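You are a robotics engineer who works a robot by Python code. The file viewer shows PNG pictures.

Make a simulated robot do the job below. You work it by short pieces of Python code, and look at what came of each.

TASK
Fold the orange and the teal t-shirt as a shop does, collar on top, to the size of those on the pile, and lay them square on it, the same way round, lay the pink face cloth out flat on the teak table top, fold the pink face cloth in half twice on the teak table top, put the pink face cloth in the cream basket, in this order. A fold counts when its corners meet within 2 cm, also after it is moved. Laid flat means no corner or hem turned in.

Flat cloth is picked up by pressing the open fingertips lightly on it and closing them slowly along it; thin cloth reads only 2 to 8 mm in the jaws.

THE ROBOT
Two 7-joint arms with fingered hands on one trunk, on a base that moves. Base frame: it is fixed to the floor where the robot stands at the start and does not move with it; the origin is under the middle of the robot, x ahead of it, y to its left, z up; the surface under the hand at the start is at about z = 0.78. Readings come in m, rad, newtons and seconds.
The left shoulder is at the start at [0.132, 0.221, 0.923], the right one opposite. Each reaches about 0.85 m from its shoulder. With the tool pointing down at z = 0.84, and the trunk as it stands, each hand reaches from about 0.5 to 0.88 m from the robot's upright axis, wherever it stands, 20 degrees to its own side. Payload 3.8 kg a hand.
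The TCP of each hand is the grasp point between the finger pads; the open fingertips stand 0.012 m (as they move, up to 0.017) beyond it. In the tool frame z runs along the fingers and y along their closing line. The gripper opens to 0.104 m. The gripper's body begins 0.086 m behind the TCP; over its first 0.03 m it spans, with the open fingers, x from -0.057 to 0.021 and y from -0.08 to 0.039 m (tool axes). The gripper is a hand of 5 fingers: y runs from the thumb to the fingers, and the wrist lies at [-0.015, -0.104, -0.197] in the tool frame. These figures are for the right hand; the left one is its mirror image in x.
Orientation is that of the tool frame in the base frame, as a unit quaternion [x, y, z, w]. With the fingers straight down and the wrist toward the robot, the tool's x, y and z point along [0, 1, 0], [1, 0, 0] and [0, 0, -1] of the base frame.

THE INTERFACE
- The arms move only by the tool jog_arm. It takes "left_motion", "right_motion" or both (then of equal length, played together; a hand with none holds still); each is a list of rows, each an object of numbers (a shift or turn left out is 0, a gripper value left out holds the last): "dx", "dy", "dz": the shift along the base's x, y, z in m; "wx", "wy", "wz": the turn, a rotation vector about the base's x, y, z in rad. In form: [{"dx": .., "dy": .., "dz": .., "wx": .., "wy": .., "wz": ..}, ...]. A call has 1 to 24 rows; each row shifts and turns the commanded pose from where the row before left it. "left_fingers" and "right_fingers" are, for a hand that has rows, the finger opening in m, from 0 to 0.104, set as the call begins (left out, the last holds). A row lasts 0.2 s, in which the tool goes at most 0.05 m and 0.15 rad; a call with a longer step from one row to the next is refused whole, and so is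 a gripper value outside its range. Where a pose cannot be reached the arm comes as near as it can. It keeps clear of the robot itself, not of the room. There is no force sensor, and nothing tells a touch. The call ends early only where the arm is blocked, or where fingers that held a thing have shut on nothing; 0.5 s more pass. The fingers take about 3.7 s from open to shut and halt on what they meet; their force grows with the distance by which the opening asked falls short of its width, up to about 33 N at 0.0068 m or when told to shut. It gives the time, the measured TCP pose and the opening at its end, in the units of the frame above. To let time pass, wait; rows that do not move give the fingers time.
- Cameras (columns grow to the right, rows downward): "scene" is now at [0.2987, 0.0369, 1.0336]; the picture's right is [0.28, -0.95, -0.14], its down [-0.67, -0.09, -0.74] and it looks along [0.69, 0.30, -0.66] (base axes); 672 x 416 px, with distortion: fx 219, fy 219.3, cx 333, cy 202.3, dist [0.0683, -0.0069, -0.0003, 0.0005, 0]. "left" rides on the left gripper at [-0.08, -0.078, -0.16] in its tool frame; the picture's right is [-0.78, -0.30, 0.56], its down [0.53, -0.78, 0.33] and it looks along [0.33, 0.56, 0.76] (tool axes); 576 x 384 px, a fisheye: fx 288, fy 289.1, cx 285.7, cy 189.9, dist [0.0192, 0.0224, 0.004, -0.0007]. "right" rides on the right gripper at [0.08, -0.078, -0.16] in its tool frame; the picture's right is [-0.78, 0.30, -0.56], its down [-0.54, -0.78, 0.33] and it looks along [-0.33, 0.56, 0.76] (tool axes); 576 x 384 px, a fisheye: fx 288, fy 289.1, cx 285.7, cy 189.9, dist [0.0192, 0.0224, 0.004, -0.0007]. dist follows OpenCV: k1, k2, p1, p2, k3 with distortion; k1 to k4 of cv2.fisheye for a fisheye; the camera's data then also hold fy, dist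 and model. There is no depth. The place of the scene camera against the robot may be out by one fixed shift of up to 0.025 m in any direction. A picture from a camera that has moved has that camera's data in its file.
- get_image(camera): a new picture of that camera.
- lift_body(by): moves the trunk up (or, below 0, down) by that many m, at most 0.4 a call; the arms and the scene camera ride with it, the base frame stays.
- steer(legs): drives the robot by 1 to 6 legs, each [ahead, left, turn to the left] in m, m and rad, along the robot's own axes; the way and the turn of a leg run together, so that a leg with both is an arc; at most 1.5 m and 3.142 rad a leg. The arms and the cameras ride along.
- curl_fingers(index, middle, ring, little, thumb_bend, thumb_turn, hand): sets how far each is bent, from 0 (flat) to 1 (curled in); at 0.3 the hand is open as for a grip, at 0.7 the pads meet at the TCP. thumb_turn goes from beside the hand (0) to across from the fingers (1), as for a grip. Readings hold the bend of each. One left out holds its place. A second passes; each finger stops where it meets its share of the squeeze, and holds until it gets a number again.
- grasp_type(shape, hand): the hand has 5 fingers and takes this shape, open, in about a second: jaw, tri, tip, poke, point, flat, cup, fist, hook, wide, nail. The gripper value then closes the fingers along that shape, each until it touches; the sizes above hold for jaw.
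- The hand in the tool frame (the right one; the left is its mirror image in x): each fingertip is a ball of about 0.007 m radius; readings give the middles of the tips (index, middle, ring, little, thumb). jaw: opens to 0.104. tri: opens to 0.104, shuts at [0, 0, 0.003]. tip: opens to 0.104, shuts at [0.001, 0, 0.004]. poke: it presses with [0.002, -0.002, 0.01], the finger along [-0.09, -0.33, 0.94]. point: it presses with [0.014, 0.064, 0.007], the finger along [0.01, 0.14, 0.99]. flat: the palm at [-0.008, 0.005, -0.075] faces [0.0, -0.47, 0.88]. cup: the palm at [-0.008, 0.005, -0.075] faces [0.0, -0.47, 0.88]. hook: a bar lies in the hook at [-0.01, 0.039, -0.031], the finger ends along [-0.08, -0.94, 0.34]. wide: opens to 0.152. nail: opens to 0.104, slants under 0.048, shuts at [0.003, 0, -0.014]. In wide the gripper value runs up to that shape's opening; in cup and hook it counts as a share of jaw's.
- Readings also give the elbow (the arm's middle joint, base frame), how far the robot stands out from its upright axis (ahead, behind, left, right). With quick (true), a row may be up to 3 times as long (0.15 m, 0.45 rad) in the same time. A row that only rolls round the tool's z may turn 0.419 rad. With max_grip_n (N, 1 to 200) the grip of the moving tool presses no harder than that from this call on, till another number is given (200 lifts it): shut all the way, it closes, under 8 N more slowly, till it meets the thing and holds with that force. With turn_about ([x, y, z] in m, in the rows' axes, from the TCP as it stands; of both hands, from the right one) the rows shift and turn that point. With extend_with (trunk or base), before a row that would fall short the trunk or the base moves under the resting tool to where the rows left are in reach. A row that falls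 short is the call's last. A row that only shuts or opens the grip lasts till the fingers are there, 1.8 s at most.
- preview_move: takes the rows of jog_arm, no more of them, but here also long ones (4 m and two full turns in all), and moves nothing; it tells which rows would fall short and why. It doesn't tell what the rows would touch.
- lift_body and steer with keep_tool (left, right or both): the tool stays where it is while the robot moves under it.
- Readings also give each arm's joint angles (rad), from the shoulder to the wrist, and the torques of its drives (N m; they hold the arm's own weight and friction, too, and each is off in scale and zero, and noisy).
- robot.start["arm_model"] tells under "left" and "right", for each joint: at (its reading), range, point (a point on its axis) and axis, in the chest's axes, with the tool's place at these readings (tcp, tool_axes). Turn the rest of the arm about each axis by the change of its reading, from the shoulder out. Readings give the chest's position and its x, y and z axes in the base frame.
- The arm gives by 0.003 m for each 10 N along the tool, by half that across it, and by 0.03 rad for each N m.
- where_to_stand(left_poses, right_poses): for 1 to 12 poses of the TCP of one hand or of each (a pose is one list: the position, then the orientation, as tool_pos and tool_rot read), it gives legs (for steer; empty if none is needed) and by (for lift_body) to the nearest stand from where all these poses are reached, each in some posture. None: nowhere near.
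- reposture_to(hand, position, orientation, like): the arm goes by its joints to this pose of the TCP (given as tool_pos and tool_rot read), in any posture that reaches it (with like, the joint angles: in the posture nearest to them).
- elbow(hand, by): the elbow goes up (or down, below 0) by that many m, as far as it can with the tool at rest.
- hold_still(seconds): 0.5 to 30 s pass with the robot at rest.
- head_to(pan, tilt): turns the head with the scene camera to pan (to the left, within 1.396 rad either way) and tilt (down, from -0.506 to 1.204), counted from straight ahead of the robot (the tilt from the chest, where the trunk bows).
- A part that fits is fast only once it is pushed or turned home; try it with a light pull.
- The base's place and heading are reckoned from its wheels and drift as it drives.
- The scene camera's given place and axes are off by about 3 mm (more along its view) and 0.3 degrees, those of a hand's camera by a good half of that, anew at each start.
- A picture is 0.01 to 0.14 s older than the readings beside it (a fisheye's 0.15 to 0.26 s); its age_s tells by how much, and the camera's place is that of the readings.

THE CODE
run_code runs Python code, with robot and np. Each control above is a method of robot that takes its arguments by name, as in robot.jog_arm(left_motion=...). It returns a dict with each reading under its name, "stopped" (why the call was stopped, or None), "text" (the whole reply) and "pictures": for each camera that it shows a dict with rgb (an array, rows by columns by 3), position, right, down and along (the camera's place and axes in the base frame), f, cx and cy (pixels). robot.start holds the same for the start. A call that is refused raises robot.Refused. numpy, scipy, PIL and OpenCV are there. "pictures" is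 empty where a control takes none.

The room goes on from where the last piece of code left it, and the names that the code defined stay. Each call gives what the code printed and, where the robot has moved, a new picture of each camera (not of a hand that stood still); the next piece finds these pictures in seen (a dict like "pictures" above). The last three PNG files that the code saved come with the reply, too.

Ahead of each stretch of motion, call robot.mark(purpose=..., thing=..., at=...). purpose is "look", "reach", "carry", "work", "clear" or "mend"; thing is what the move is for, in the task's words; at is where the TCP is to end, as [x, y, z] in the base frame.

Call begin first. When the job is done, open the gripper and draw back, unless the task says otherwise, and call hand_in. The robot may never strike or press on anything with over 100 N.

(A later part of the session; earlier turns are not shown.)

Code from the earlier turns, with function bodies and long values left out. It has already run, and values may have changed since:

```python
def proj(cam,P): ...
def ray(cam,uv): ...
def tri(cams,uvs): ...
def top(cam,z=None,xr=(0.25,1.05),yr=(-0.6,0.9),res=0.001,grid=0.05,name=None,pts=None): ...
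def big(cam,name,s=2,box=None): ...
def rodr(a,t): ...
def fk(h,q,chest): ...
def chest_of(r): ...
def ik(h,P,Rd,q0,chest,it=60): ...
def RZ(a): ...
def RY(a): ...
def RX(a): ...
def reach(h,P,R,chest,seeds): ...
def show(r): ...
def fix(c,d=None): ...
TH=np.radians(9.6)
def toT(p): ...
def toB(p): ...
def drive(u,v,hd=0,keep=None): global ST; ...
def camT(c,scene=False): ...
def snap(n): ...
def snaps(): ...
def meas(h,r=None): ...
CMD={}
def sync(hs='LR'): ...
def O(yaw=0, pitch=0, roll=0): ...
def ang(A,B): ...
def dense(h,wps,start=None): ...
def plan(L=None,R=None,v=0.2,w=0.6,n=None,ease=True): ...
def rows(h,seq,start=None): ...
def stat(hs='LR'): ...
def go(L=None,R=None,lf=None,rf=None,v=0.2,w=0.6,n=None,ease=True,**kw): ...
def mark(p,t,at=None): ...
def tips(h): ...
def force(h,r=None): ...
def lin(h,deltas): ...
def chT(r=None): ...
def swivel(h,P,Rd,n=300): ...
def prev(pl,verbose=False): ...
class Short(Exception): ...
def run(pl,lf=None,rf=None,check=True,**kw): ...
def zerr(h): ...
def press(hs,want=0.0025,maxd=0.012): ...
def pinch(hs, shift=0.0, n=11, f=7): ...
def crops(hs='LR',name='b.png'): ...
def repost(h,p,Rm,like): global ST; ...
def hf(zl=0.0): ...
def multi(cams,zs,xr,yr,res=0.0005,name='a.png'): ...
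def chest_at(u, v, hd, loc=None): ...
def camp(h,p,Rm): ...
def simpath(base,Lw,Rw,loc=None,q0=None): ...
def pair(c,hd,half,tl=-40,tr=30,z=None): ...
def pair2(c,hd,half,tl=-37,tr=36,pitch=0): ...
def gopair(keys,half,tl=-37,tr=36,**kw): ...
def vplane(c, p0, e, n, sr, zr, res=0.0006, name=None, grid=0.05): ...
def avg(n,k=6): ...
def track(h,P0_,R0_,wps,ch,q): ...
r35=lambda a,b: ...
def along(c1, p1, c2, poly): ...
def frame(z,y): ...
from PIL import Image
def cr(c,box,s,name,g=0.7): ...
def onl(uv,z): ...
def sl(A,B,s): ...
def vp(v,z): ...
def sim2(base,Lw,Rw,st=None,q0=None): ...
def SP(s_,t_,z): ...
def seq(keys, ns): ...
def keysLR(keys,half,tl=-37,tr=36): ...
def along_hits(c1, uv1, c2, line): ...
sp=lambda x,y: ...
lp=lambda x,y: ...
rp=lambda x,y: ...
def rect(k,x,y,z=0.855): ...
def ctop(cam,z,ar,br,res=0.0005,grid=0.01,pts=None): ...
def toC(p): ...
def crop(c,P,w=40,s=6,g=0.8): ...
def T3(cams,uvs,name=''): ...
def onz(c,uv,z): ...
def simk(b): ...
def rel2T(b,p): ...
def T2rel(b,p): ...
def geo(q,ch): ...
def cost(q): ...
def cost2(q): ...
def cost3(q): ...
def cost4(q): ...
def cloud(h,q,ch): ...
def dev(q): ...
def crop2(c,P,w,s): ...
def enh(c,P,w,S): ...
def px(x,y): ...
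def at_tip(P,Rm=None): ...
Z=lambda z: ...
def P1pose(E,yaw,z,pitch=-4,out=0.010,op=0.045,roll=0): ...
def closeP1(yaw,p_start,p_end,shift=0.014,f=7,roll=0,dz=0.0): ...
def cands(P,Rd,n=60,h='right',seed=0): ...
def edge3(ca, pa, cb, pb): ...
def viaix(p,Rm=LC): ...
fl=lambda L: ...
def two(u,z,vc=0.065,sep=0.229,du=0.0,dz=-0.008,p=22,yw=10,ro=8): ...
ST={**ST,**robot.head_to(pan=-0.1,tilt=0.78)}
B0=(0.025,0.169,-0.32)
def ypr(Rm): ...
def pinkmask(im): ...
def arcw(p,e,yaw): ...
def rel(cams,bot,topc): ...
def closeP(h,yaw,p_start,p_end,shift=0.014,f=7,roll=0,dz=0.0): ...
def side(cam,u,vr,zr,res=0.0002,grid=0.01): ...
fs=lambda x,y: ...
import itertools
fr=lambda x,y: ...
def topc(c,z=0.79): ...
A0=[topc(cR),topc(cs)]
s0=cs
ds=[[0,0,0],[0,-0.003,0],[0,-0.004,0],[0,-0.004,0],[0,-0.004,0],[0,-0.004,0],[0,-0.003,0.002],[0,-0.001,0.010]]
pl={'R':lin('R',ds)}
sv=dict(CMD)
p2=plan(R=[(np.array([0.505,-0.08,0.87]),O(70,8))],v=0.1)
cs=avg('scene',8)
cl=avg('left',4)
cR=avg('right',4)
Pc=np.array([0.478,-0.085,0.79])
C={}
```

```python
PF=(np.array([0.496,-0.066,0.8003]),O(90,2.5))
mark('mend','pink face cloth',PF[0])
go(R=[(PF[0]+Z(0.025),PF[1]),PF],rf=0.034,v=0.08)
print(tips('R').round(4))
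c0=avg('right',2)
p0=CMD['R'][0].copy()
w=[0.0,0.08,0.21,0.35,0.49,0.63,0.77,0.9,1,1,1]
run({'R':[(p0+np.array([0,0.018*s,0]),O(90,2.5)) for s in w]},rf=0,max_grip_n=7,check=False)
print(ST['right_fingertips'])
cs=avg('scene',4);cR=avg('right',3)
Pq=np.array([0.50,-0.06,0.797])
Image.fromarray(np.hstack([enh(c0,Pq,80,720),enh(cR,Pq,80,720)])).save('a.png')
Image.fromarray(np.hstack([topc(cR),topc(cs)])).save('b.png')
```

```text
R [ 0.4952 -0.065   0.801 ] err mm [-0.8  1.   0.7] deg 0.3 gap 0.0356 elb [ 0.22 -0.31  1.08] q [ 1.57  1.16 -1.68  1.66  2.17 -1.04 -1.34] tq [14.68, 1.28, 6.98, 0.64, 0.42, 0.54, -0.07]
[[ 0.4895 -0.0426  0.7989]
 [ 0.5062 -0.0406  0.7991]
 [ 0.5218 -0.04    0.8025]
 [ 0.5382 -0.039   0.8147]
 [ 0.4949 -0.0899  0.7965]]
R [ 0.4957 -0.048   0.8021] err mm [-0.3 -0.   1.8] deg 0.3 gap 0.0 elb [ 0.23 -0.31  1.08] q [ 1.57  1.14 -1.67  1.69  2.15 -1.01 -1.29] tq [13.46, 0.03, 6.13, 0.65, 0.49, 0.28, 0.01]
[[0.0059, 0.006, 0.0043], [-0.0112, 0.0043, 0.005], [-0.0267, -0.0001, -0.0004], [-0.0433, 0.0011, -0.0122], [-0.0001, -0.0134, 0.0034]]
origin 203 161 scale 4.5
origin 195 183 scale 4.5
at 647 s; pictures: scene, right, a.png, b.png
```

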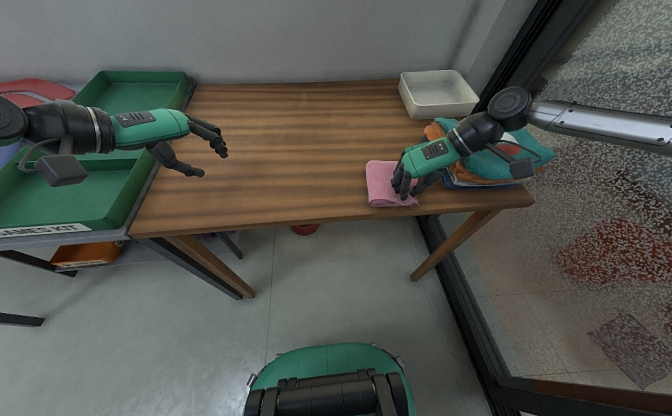

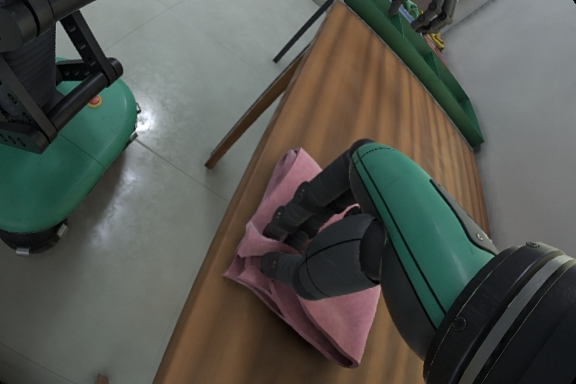

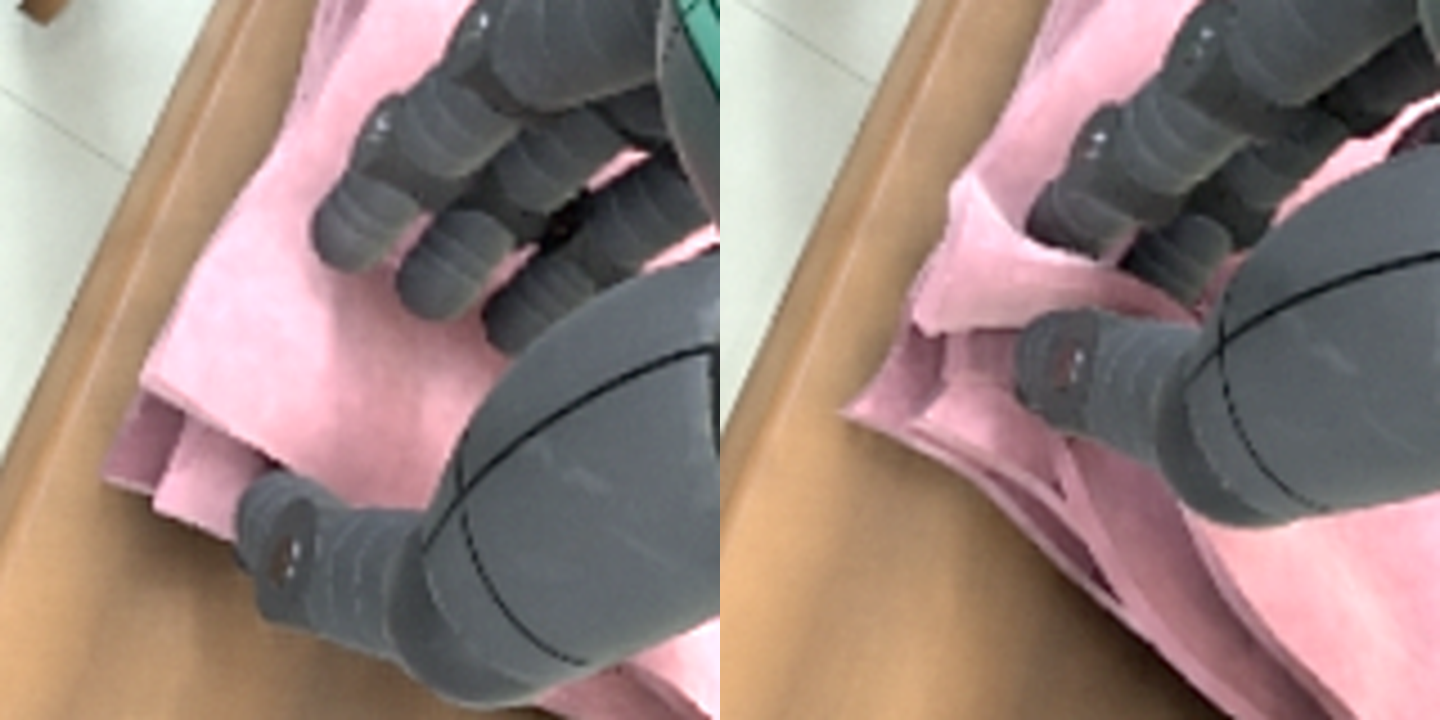

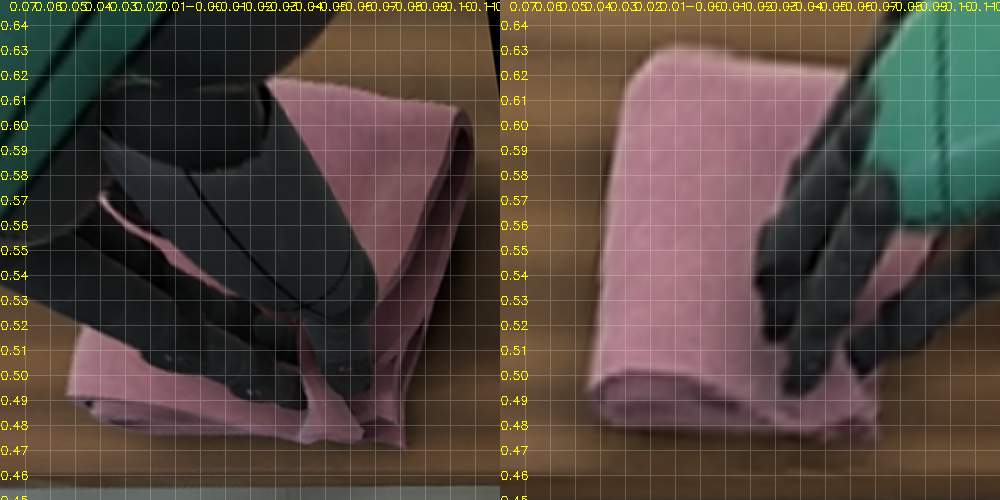

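```python
mark('mend','pink face cloth',[0.50,-0.058,0.826])
go(R=[(np.array([0.497,-0.050,0.812]),O(90,2.5)),(np.array([0.499,-0.056,0.826]),O(90,2.5))],n=6)
print(ST['right_fingertips'])
cs=avg('scene',6);cl=avg('left',4);cR=avg('right',3)
Image.fromarray(np.hstack([topc(cR),topc(cs)])).save('a.png')
Image.fromarray(np.hstack([crop(cs,np.array([0.50,-0.02,0.797]),40,9),enh(cR,np.array([0.50,-0.06,0.80]),90,720)])).save('b.png')
```

```text
R [ 0.4981 -0.0557  0.8254] err mm [-0.9  0.3 -0.6] deg 0.3 gap 0.0 elb [ 0.22 -0.31  1.09] q [ 1.6   1.16 -1.64  1.7   2.15 -1.07 -1.27] tq [16.74, 0.76, 7.98, 0.64, 0.71, 0.23, 0.1]
[[0.0059, 0.0063, 0.0052], [-0.0112, 0.0043, 0.005], [-0.0267, -0.0001, -0.0004], [-0.0433, 0.0011, -0.0122], [0.0002, -0.0126, 0.0044]]
origin 171 167 scale 4.0
at 649 s; pictures: scene, right, a.png, b.png
```

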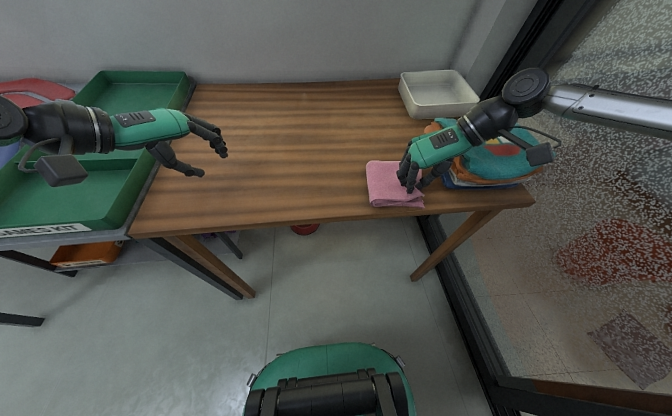

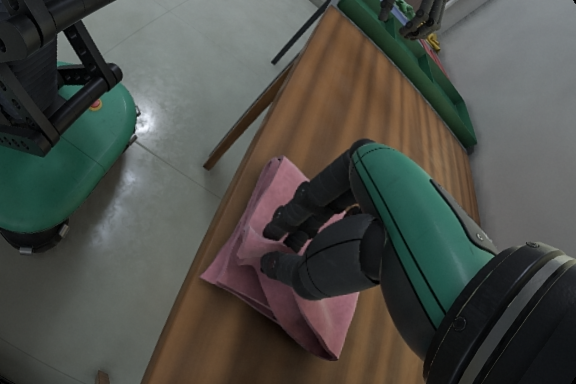

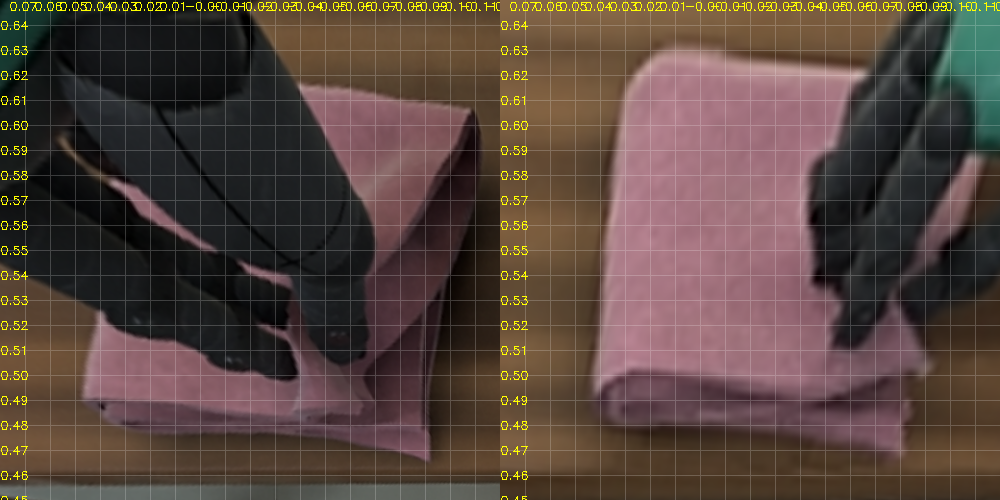

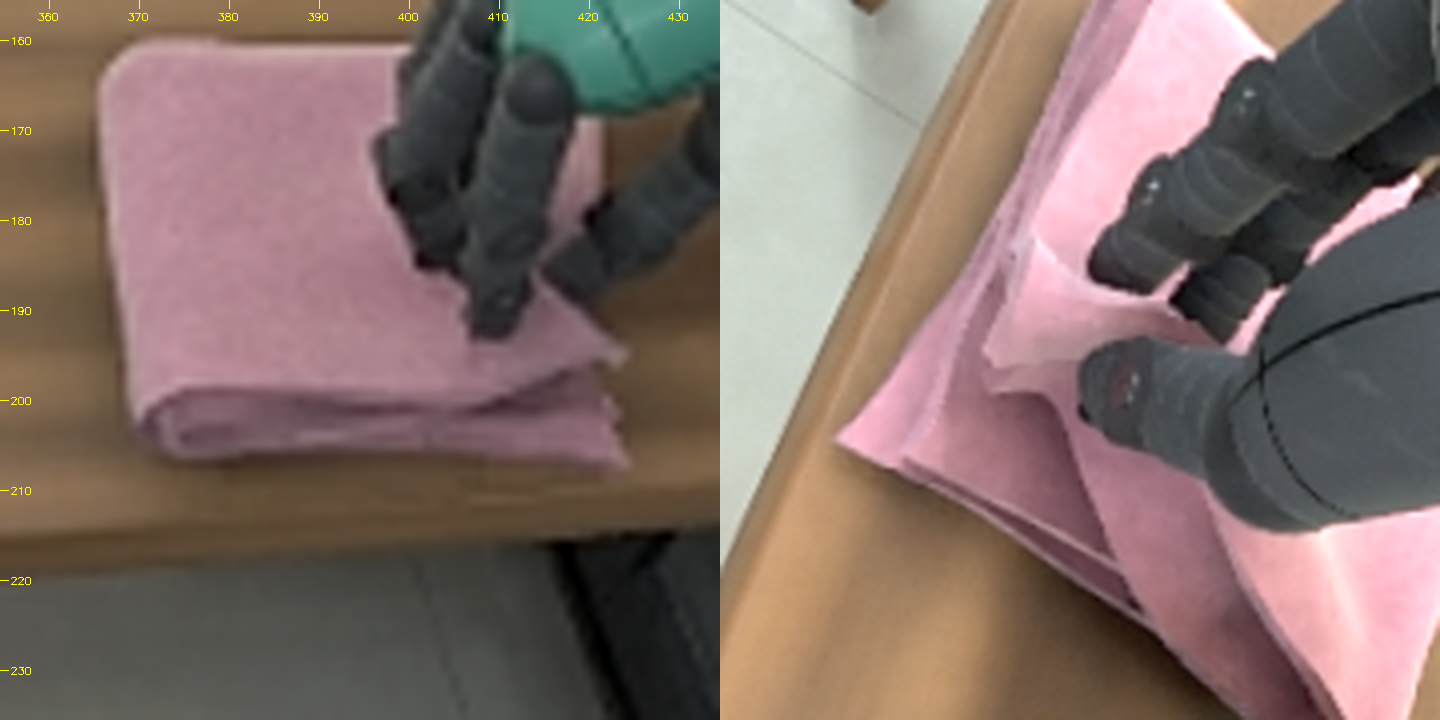

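```python
print(tri([cs,cR],[(424,195),(237.2,255.7)]),tri([cs,cR],[(424.5,207.3),(199.6,276.6)]))
go(R=[(np.array([0.499,-0.0585,0.814]),O(88,2.5))],n=4)
mark('clear','pink face cloth',[0.505,-0.075,0.87])
ds=[[0,0,0],[0,-0.003,0],[0,-0.004,0],[0,-0.004,0],[0,-0.004,0],[0,-0.004,0],[0,-0.003,0.002],[0,-0.001,0.010]]
pl={'R':lin('R',ds)}
sv=dict(CMD);CMD['R']=pl['R'][-1]
p2=plan(R=[(np.array([0.505,-0.075,0.87]),O(66,9))],v=0.1)
CMD.update(sv)
run({'R':pl['R']+p2['R']},rf=0.038)
robot.hold_still(seconds=1.0)
cs=avg('scene',8);cl=avg('left',4);cR=avg('right',4)
Pc=np.array([0.478,-0.088,0.79])
Image.fromarray(np.hstack([crop(cs,Pc,15,16),crop(cR,Pc,20,12),crop(cl,Pc,15,16)])).save('a.png')
Image.fromarray(np.hstack([crop(cs,np.array([0.53,-0.03,0.797]),40,9),enh(cR,np.array([0.52,-0.04,0.79]),90,720)])).save('b.png')
```

```text
(array([ 0.47857067, -0.07437956,  0.81928997]), [0.0033, 0.0033]) (array([ 0.47119193, -0.0877265 ,  0.77992347]), [0.0029, 0.0029])
R [ 0.4981 -0.0574  0.8136] err mm [-0.9  1.1 -0.4] deg 0.3 gap 0.0 elb [ 0.22 -0.31  1.08] q [ 1.58  1.17 -1.65  1.7   2.14 -1.03 -1.26] tq [15.75, 1.11, 7.6, 0.65, 0.61, 0.42, 0.1]
R [ 0.5038 -0.074   0.8699] err mm [-1.2  1.  -0.1] deg 0.3 gap 0.0387 elb [ 0.16 -0.34  1.1 ] q [ 1.59  1.38 -1.57  1.88  2.12 -0.84 -0.93] tq [13.82, 1.14, 8.05, 0.05, 0.66, 0.67, -0.02]
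origin 150 148 scale 4.0
at 654 s; pictures: scene, right, a.png, b.png
```

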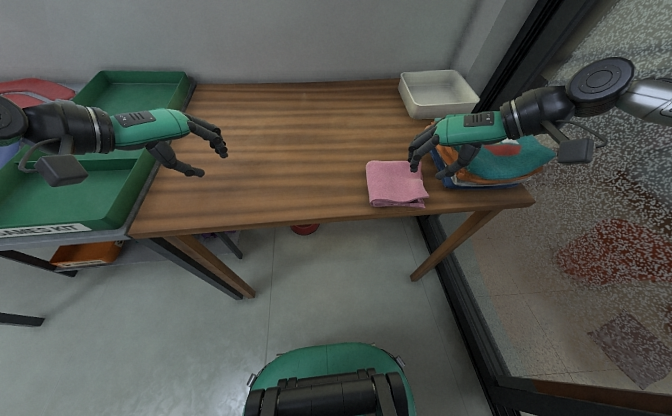

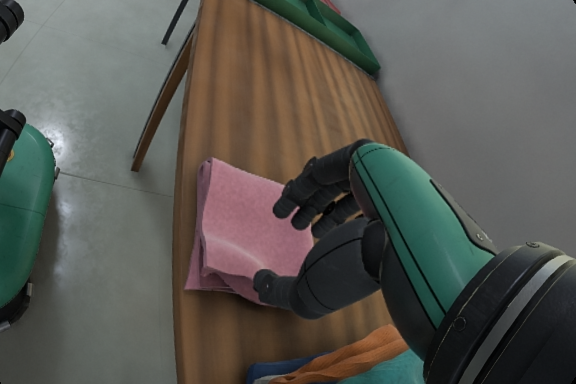

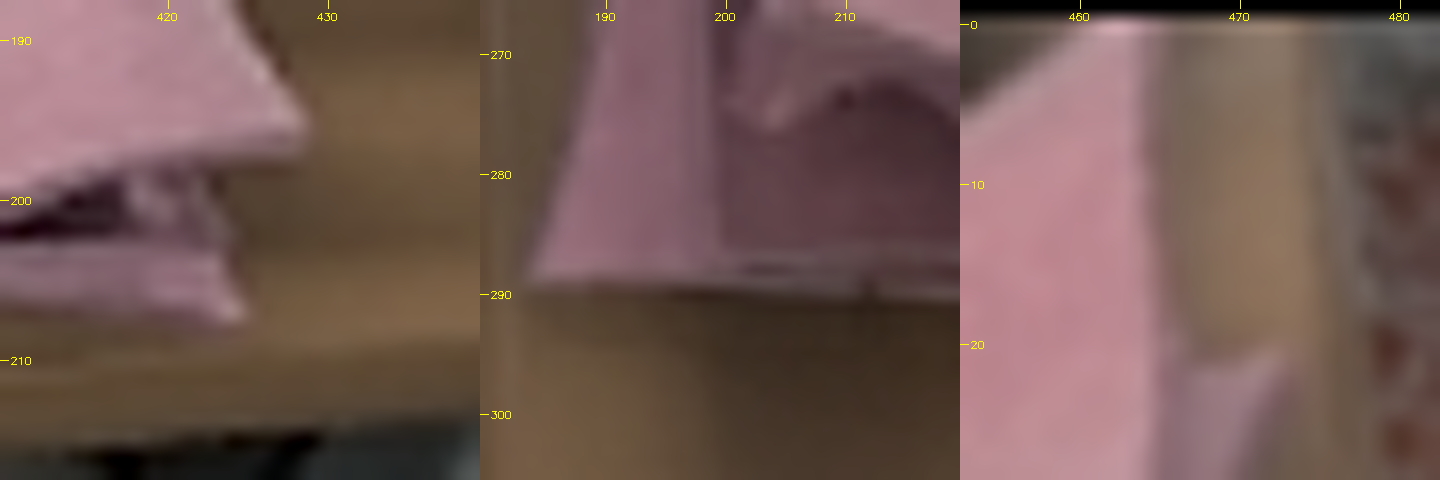

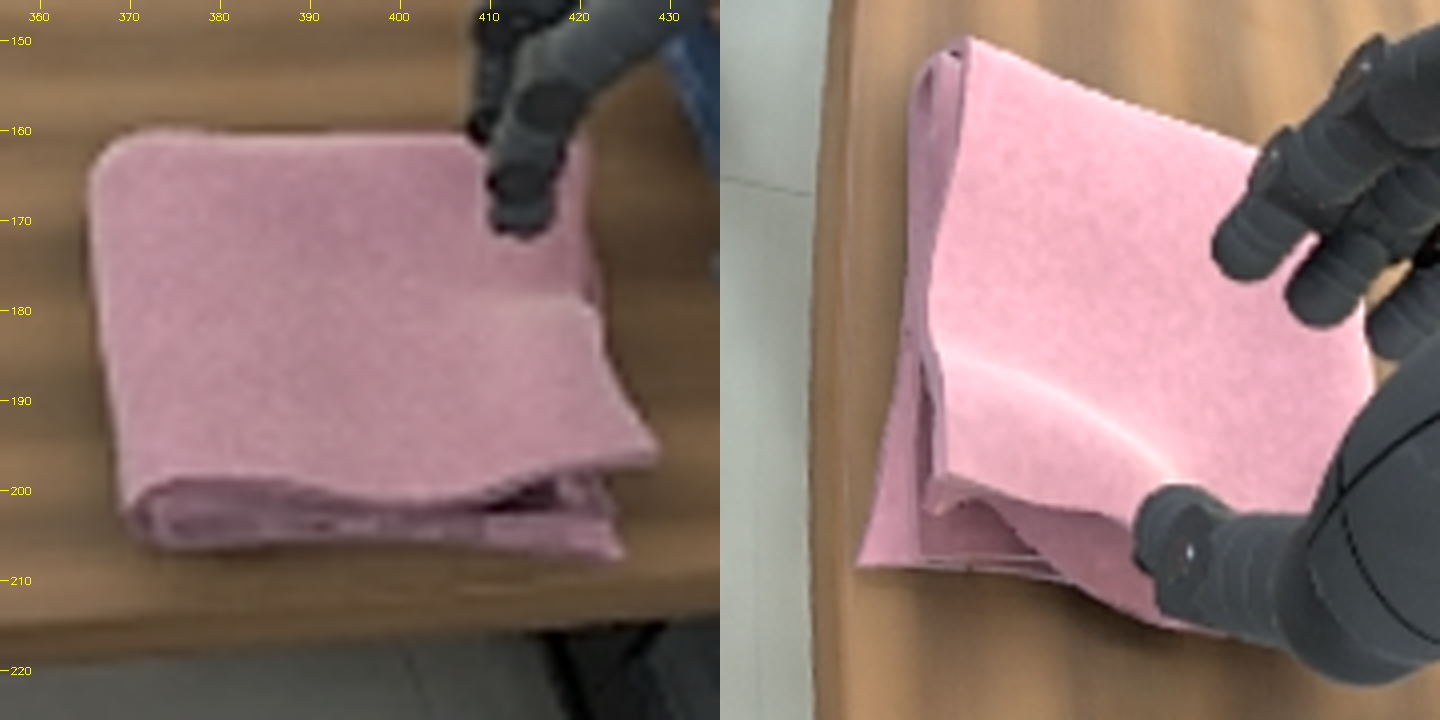

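```python
cs=avg('scene',16);cR=avg('right',8)
Pz=np.array([0.49,-0.075,0.797])
Image.fromarray(np.hstack([enh(cs,Pz,18,720),enh(cR,Pz,40,720)])).save('a.png')
Image.fromarray(side(cs,0.481,(-0.11,0.06),(0.765,0.84),0.00013)).save('b.png')
print('L4',tri([cs,cR],[(428.7,196),(205.2,266.3)]))
for s in [(421,201),(420,202.5),(422,200),(423.5,202.5)]: print(s,tri([cs,cR],[s,(203.5,276)]))
print('L1',tri([cs,cR],[(425,207.3),(183.5,289)]),'L2',tri([cs,cR],[(424,202.7),(200,287)]))
```

```text
origin 401 180 scale 20.0
origin 176 230 scale 9.0
L4 (array([ 0.47122228, -0.07966272,  0.82555854]), [0.0028, 0.0028])
(421, 201) (array([ 0.48298706, -0.07858529,  0.79107524]), [0.0021, 0.0021])
(420, 202.5) (array([ 0.48377895, -0.07776779,  0.78591394]), [0.0009, 0.0009])
(422, 200) (array([ 0.48197235, -0.07938239,  0.79534081]), [0.0028, 0.0028])
(423.5, 202.5) (array([ 0.4786482 , -0.08054173,  0.79511249]), [0.0004, 0.0004])
L1 (array([ 0.46957045, -0.08804397,  0.78114361]), [0.0035, 0.0035]) L2 (array([ 0.48132932, -0.08711947,  0.78570349]), [0.002, 0.002])
at 654 s; pictures: a.png, b.png
```

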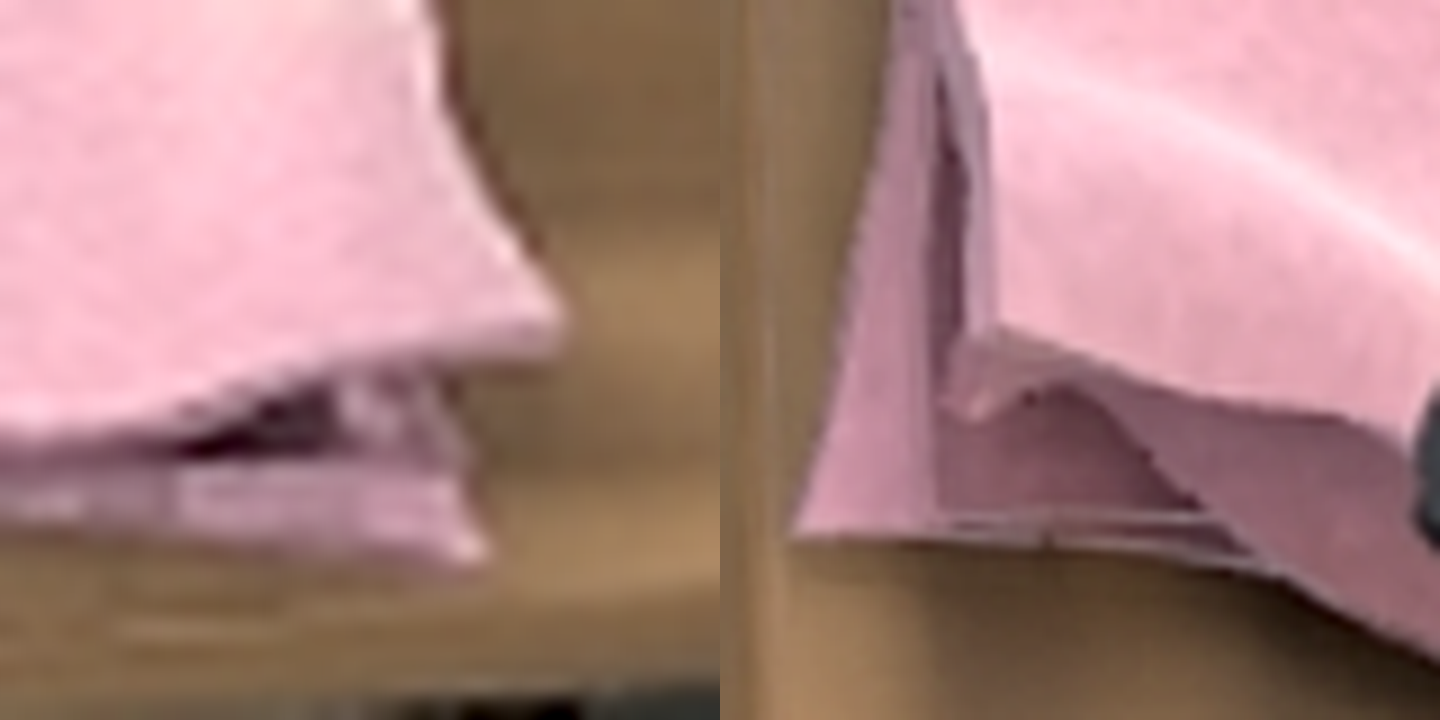

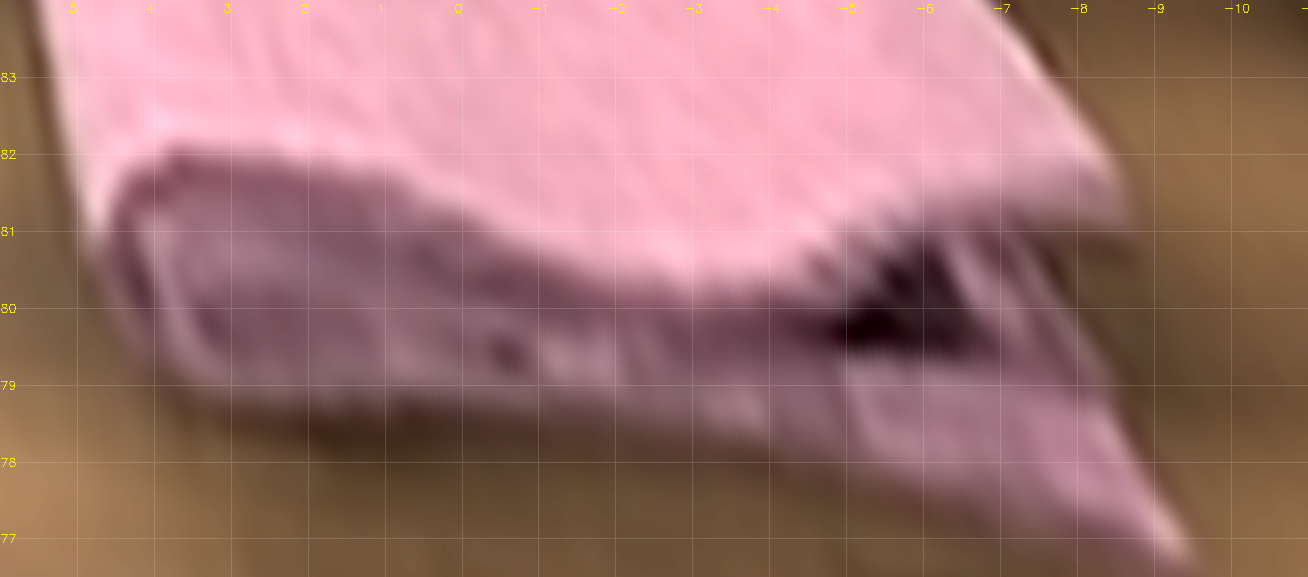

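```python
th=np.array(ST['right_fingertips'][4]);print(th,ST['right_fingertips'])
RT=O(0,42,0)
def viath(p,Rm=RT): return (np.array(p)-Rm@th,Rm)
K0=viath((0.445,-0.061,0.798));print(K0[0].round(3))
pl=plan(R=[(np.array([0.492,-0.065,0.858]),O(35,18)),(np.array([0.470,-0.061,0.838]),O(10,33)),K0],v=0.1,w=0.6)
print(len(pl['R']),prev(pl,True))
sim2(B0,None,[pl['R'][i] for i in (2,4,6,8,-1)])
print('lowest thumb z / u along path',[(round((p+R_@th)[0],3),round((p+R_@th)[2],3)) for p,R_ in pl['R']])
```

```text
[ 0.0001 -0.0266  0.004 ] [[0.0061, 0.0264, 0.0044], [-0.0104, 0.0262, 0.0034], [-0.0273, 0.0278, 0.0], [-0.0419, 0.0283, -0.013], [0.0001, -0.0266, 0.004]]
[ 0.462 -0.061  0.819]
every row is in reach
13 True
R 0 e0.000 m0.46(j4) elb [ 0.13 -0.34  1.1 ] wr [ 0.42 -0.19  1.03] q [ 1.58  1.49 -1.62  2.05  1.91 -0.58 -0.62]
R 1 e0.000 m0.32(j4) elb [ 0.11 -0.35  1.1 ] wr [ 0.38 -0.18  1.02] q [ 1.55  1.56 -1.66  2.19  1.48 -0.4  -0.11]
R 2 e0.000 m0.18(j4) elb [ 0.09 -0.35  1.1 ] wr [ 0.34 -0.15  1.  ] q [ 1.53  1.62 -1.76  2.33  0.51 -0.34  0.88]
R 3 e0.000 m0.07(j4) elb [ 0.09 -0.35  1.1 ] wr [ 0.3  -0.13  0.97] q [ 1.53  1.62 -1.93  2.44 -0.26 -0.57  1.61]
R 4 e0.000 m0.09(j4) elb [ 0.15 -0.34  1.07] wr [ 0.25 -0.08  0.9 ] q [ 1.35  1.39 -2.09  2.42 -0.78 -1.21  2.02]
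lowest thumb z / u along path [(np.float64(0.492), np.float64(0.86)), (np.float64(0.489), np.float64(0.858)), (np.float64(0.485), np.float64(0.856)), (np.float64(0.481), np.float64(0.853)), (np.float64(0.476), np.float64(0.849)), (np.float64(0.471), np.float64(0.845)), (np.float64(0.466), np.float64(0.84)), (np.float64(0.46), np.float64(0.834)), (np.float64(0.455), np.float64(0.828)), (np.float64(0.451), np.float64(0.822)), (np.float64(0.448), np.float64(0.814)), (np.float64(0.446), np.float64(0.806)), (np.float64(0.445), np.float64(0.798))]
at 654 s; pictures: scene
```

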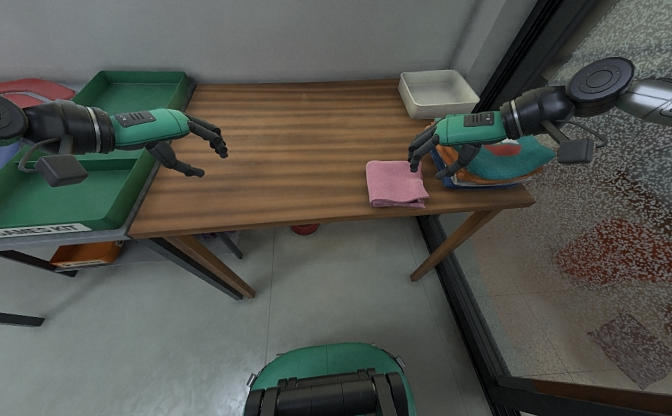

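```python
RT=O(-7,42,0)
K0=viath((0.445,-0.058,0.798),RT)
pl=plan(R=[(np.array([0.515,-0.055,0.862]),O(30,6)),(np.array([0.505,-0.05,0.85]),O(0,14)),(np.array([0.478,-0.055,0.836]),O(-7,30)),K0],v=0.1,w=0.65)
print(len(pl['R']),prev(pl,True))
sim2(B0,None,[pl['R'][i] for i in (2,4,6,8,10,12,-1)])
print([(float(round((p+R_@th)[0],3)),float(round((p+R_@th)[2],3))) for p,R_ in pl['R']])
```

```text
every row is in reach
15 True
R 0 e0.000 m0.50(j4) elb [ 0.16 -0.34  1.1 ] wr [ 0.44 -0.17  1.05] q [ 1.63  1.4  -1.62  2.01  1.77 -0.68 -0.41]
R 1 e0.000 m0.40(j4) elb [ 0.16 -0.34  1.1 ] wr [ 0.42 -0.14  1.05] q [ 1.65  1.4  -1.65  2.12  1.36 -0.67  0.14]
R 2 e0.000 m0.29(j4) elb [ 0.16 -0.34  1.1 ] wr [ 0.4  -0.11  1.04] q [ 1.61  1.4  -1.65  2.23  0.92 -0.74  0.71]
R 3 e0.000 m0.18(j4) elb [ 0.17 -0.33  1.09] wr [ 0.37 -0.08  1.02] q [ 1.54  1.37 -1.66  2.33  0.54 -0.93  1.2 ]
R 4 e0.000 m0.08(j4) elb [ 0.17 -0.33  1.08] wr [ 0.33 -0.06  0.99] q [ 1.44  1.35 -1.7   2.43  0.15 -1.12  1.55]
R 5 e0.000 m0.03(j4) elb [ 0.16 -0.33  1.06] wr [ 0.28 -0.05  0.95] q [ 1.29  1.34 -1.8   2.48 -0.33 -1.29  1.8 ]
R 6 e0.000 m0.08(j4) elb [ 0.16 -0.33  1.05] wr [ 0.25 -0.05  0.9 ] q [ 1.17  1.31 -1.89  2.43 -0.7  -1.39  1.95]
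[(0.495, 0.861), (0.496, 0.861), (0.495, 0.86), (0.495, 0.858), (0.494, 0.857), (0.492, 0.855), (0.49, 0.852), (0.487, 0.848), (0.484, 0.844), (0.48, 0.84), (0.473, 0.833), (0.463, 0.825), (0.455, 0.816), (0.449, 0.807), (0.445, 0.798)]
at 654 s; pictures: scene
```

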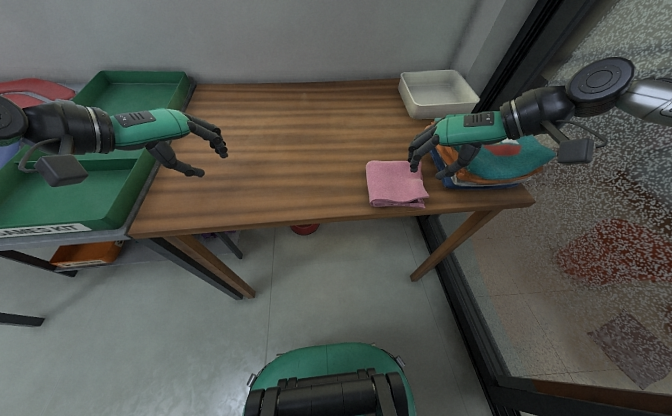

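```python
mark('mend','pink face cloth',K0[0])
drive(-0.02,0.215,0);sync()
bx=toT([*ST['robot x, y, heading'][:2],0]);B0=(bx[0],bx[1],np.degrees(ST['robot x, y, heading'][2]-TH));ch=chest_at(*B0)
print(CMD['R'][0].round(3))
K0=viath((0.440,-0.058,0.800),RT)
pl=plan(R=[(np.array([0.466,-0.04,0.862]),O(32,12)),(np.array([0.458,-0.052,0.845]),O(3,26)),K0],v=0.1,w=0.65)
print(len(pl['R']),prev(pl,True))
sim2(B0,None,[pl['R'][i] for i in (2,4,6,8,10,-1)])
```

```text
base [-0.024  0.211  0.   ] 0.48 None
[ 0.463 -0.026  0.869]
every row is in reach
14 True
R 0 e0.000 m0.50(j4) elb [ 0.1 -0.3  1.1] wr [ 0.39 -0.15  1.04] q [ 1.6   1.47 -1.61  2.01  1.87 -0.64 -0.56]
R 1 e0.000 m0.39(j4) elb [ 0.08 -0.3   1.1 ] wr [ 0.36 -0.14  1.04] q [ 1.6   1.52 -1.64  2.12  1.5  -0.54 -0.08]
R 2 e0.000 m0.27(j4) elb [ 0.07 -0.3   1.1 ] wr [ 0.33 -0.12  1.02] q [ 1.56  1.58 -1.67  2.25  0.9  -0.49  0.59]
R 3 e0.000 m0.16(j4) elb [ 0.06 -0.3   1.1 ] wr [ 0.3 -0.1  1. ] q [ 1.52  1.6  -1.75  2.36  0.24 -0.61  1.28]
R 4 e0.000 m0.11(j4) elb [ 0.07 -0.3   1.09] wr [ 0.27 -0.07  0.96] q [ 1.45  1.55 -1.83  2.4  -0.19 -0.85  1.69]
R 5 e0.000 m0.18(j4) elb [ 0.1  -0.29  1.07] wr [ 0.25 -0.05  0.9 ] q [ 1.31  1.41 -1.94  2.34 -0.65 -1.19  2.03]
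at 656 s; pictures: scene, right, left
```

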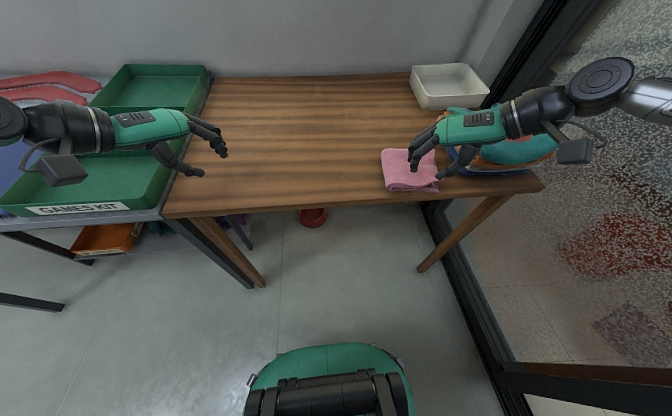

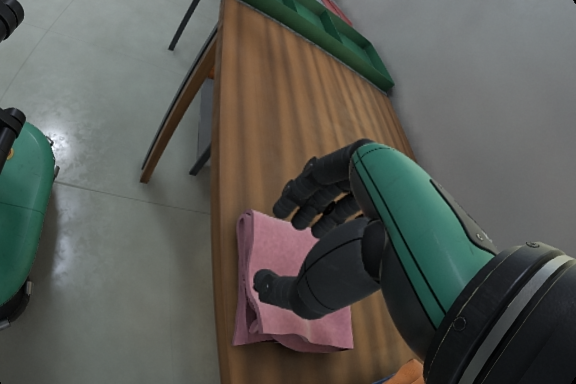

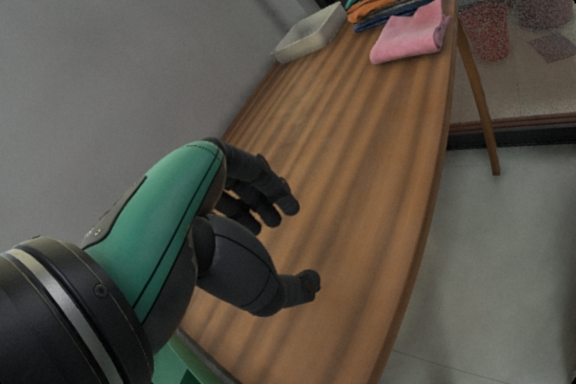

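```python
cR0=avg('right',3)
run(pl)
cs=avg('scene',8);cR=avg('right',6)
print(tips('R').round(4),cR['position'].round(3))
Image.fromarray(side(cR,0.478,(-0.11,0.06),(0.765,0.84),0.00013)).save('b.png')
Image.fromarray(enh(cR,np.array([0.48,-0.04,0.80]),100,1000)).save('a.png')
```

```text
R [ 0.4565 -0.0591  0.8212] err mm [-0.4  1.1  0.4] deg 0.3 gap 0.0387 elb [ 0.1  -0.29  1.07] q [ 1.33  1.41 -1.96  2.34 -0.66 -1.19  2.03] tq [8.67, 2.83, 5.59, 2.52, -1.0, -0.59, 0.04]
[[ 0.4796 -0.0556  0.8357]
 [ 0.4769 -0.0719  0.8363]
 [ 0.4738 -0.0886  0.8399]
 [ 0.4637 -0.1021  0.8499]
 [ 0.4397 -0.057   0.8004]] [0.302 0.04  0.887]
origin 135 134 scale 5.0
at 659 s; pictures: scene, right, b.png, a.png
```

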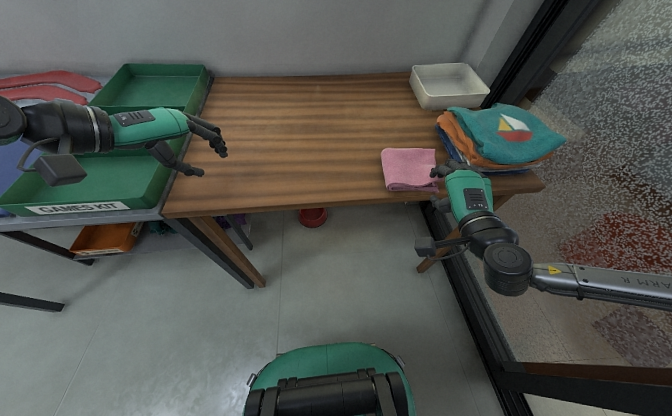

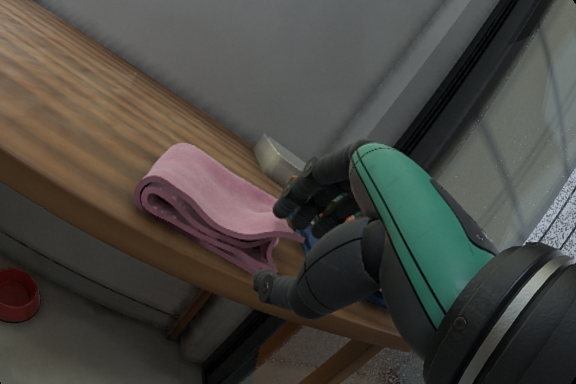

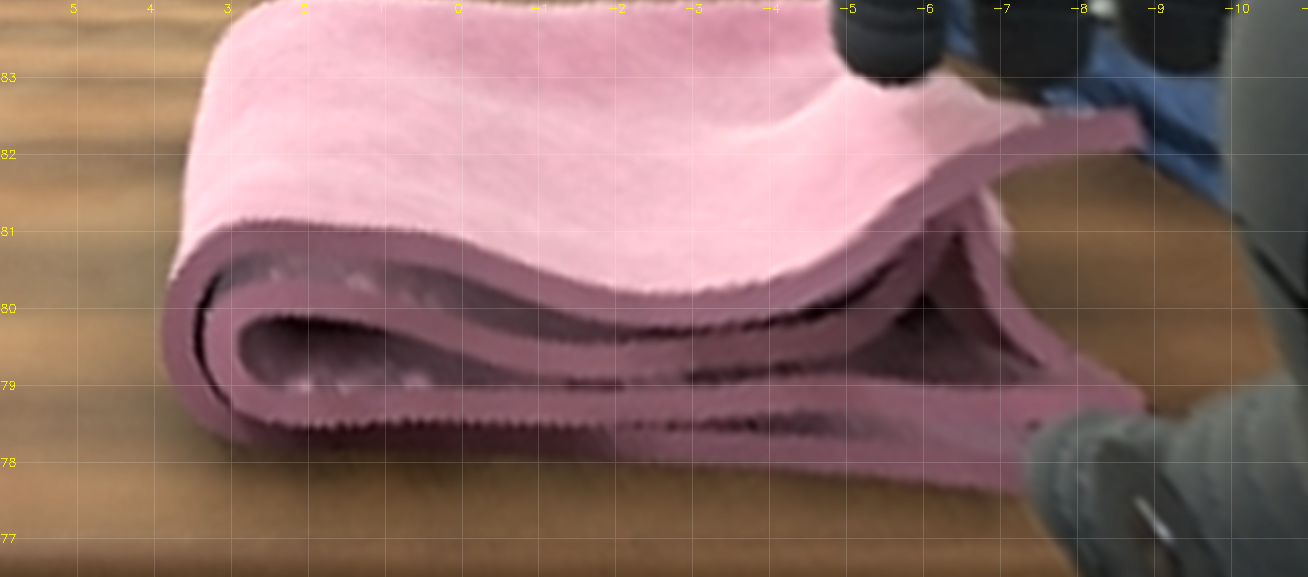

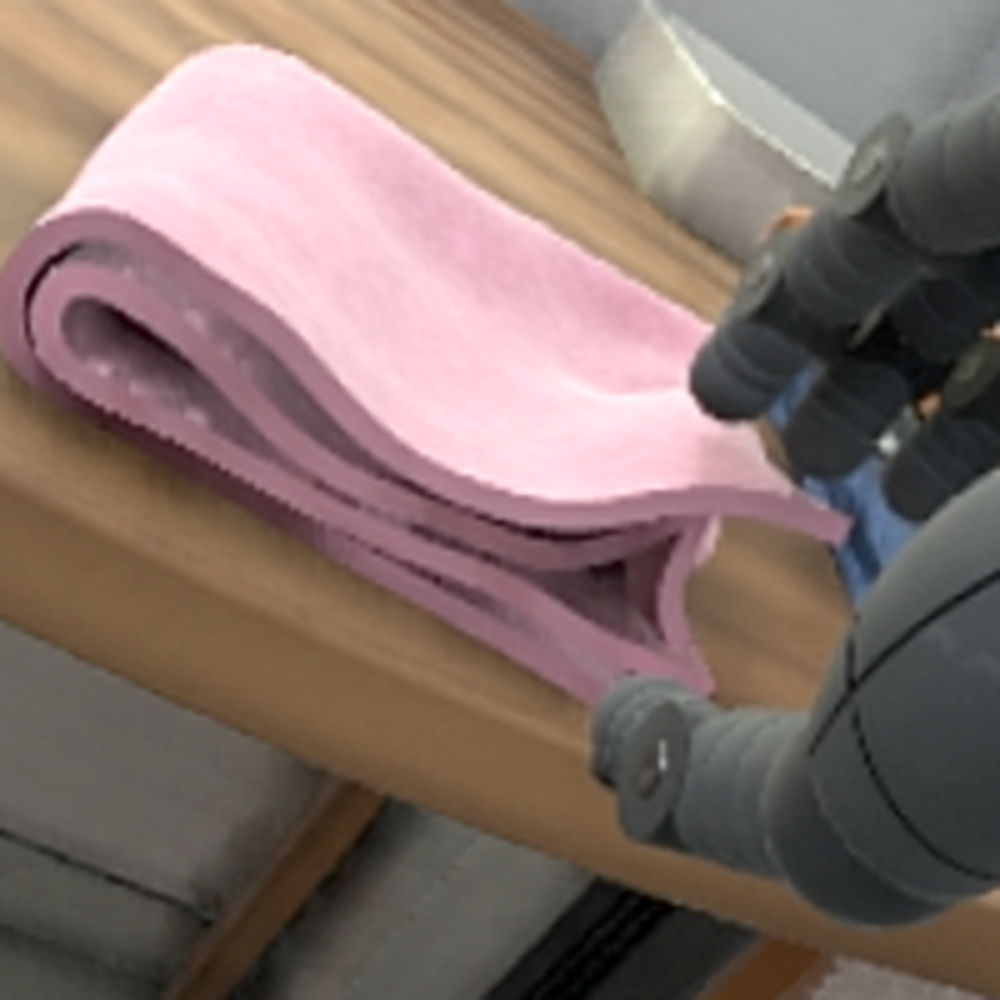

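```python
Image.fromarray(np.hstack([crop(cR0,np.array([0.48,-0.075,0.795]),30,12),crop(cR,np.array([0.478,-0.07,0.80]),36,10)])).save('a.png')
Image.fromarray(top(cR0,0.786,(0.44,0.64),(-0.13,0.07),0.0003,0.01)).save('b.png')
```

```text
at 659 s; pictures: a.png, b.png
```

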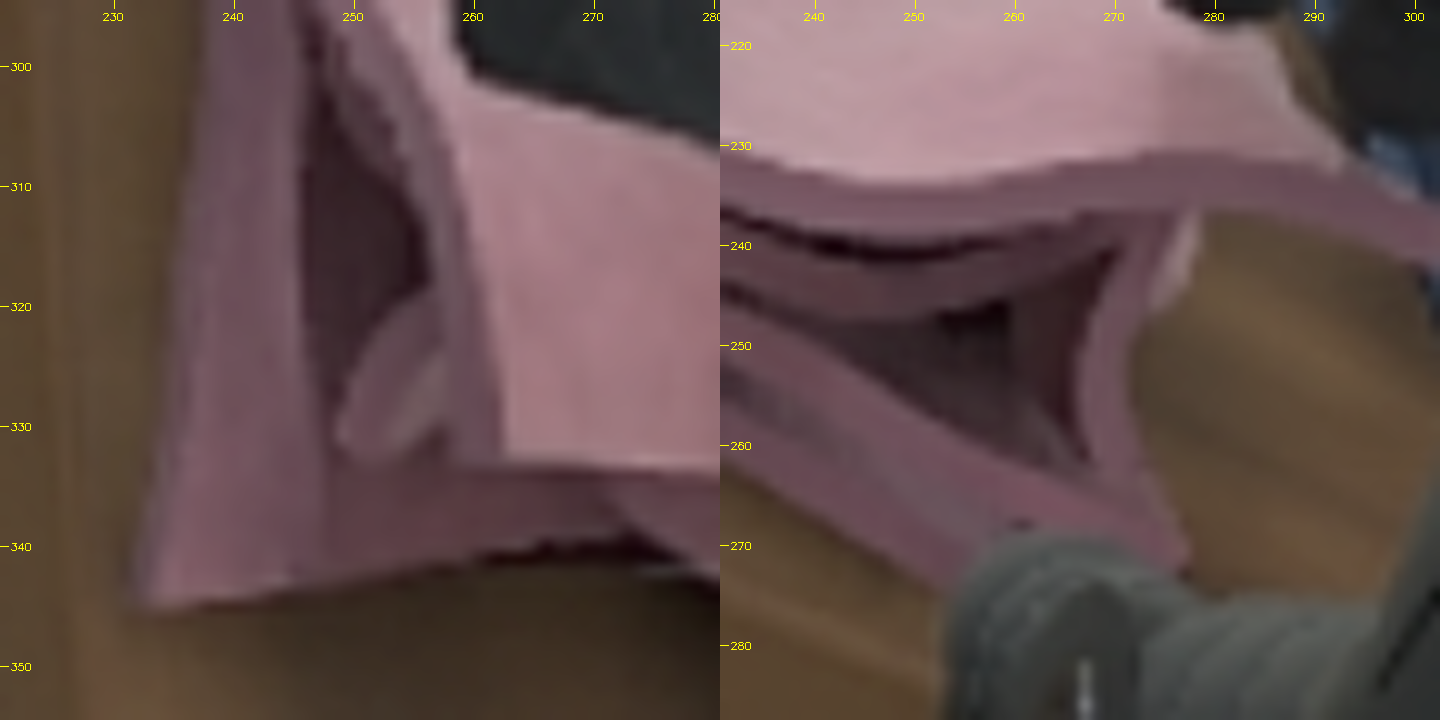

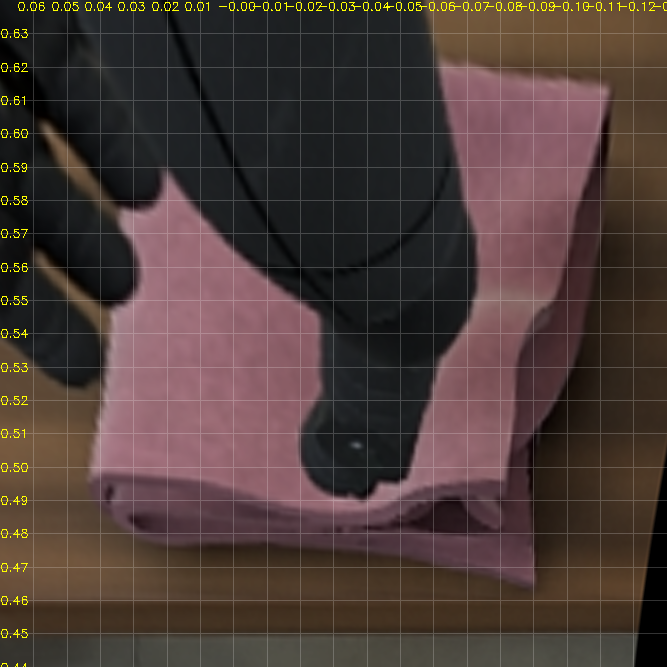

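```python
print('L4',tri([cR0,cR],[(262.8,333),(305,236.5)]))
L3t,e=tri([cR0,cR],[(251,332.5),(273,264.5)]);print('L3',L3t,e)
print('L2',tri([cR0,cR],[(247.5,342),(277,269)]))
def onu(c,uv,u):
    d=ray(c,uv)[0];return c['position']+d*(u-c['position'][0])/d[0]
for uv in [(259.5,252.5),(270.5,240),(243,247),(268,262)]: print(uv,onu(cR,uv,L3t[0]).round(4))
print('thumb px',proj(cR,tips('R')[4]))
```

```text
L4 (array([ 0.46956311, -0.08198445,  0.82871578]), [0.0012, 0.0012])
L3 [ 0.47936365 -0.08113845  0.79227409] [0.0008, 0.0008]
L2 (array([ 0.4780901 , -0.08803961,  0.78948196]), [0.0009, 0.0009])
(259.5, 252.5) [ 0.4794 -0.065   0.7961]
(270.5, 240) [ 0.4794 -0.0654  0.8098]
(243, 247) [ 0.4794 -0.0508  0.794 ]
(268, 262) [ 0.4794 -0.0767  0.7918]
thumb px [264.10332497 279.35264389]
at 659 s; pictures: none, as the robot has not moved
```

```python
th=np.array(ST['right_fingertips'][4])
mark('mend','pink face cloth',viath((0.487,-0.068,0.814),RT)[0])
go(R=[viath((0.462,-0.0645,0.7982),RT),viath((0.488,-0.0648,0.7978),RT)],v=0.05)
c1=avg('right',2)
go(R=[viath((0.488,-0.068,0.814),RT)],n=4)
cR=avg('right',3)
Image.fromarray(np.vstack([side(c,0.479,(-0.125,0.06),(0.765,0.85),0.00016) for c in (c1,cR)])).save('b.png')
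```

```text
R [ 0.5043 -0.066   0.8194] err mm [-0.7  1.   0.8] deg 0.3 gap 0.0387 elb [ 0.13 -0.28  1.06] q [ 1.35  1.33 -1.89  2.2  -0.57 -1.11  2.02] tq [11.09, 2.65, 5.96, 2.15, -1.09, -0.82, 0.03]
R [ 0.5043 -0.0698  0.8352] err mm [-0.6  0.4  0.4] deg 0.3 gap 0.0387 elb [ 0.12 -0.29  1.07] q [ 1.37  1.37 -1.87  2.24 -0.53 -1.09  1.99] tq [11.55, 2.0, 6.56, 1.85, -0.93, -0.78, 0.06]
at 662 s; pictures: scene, right, b.png
```

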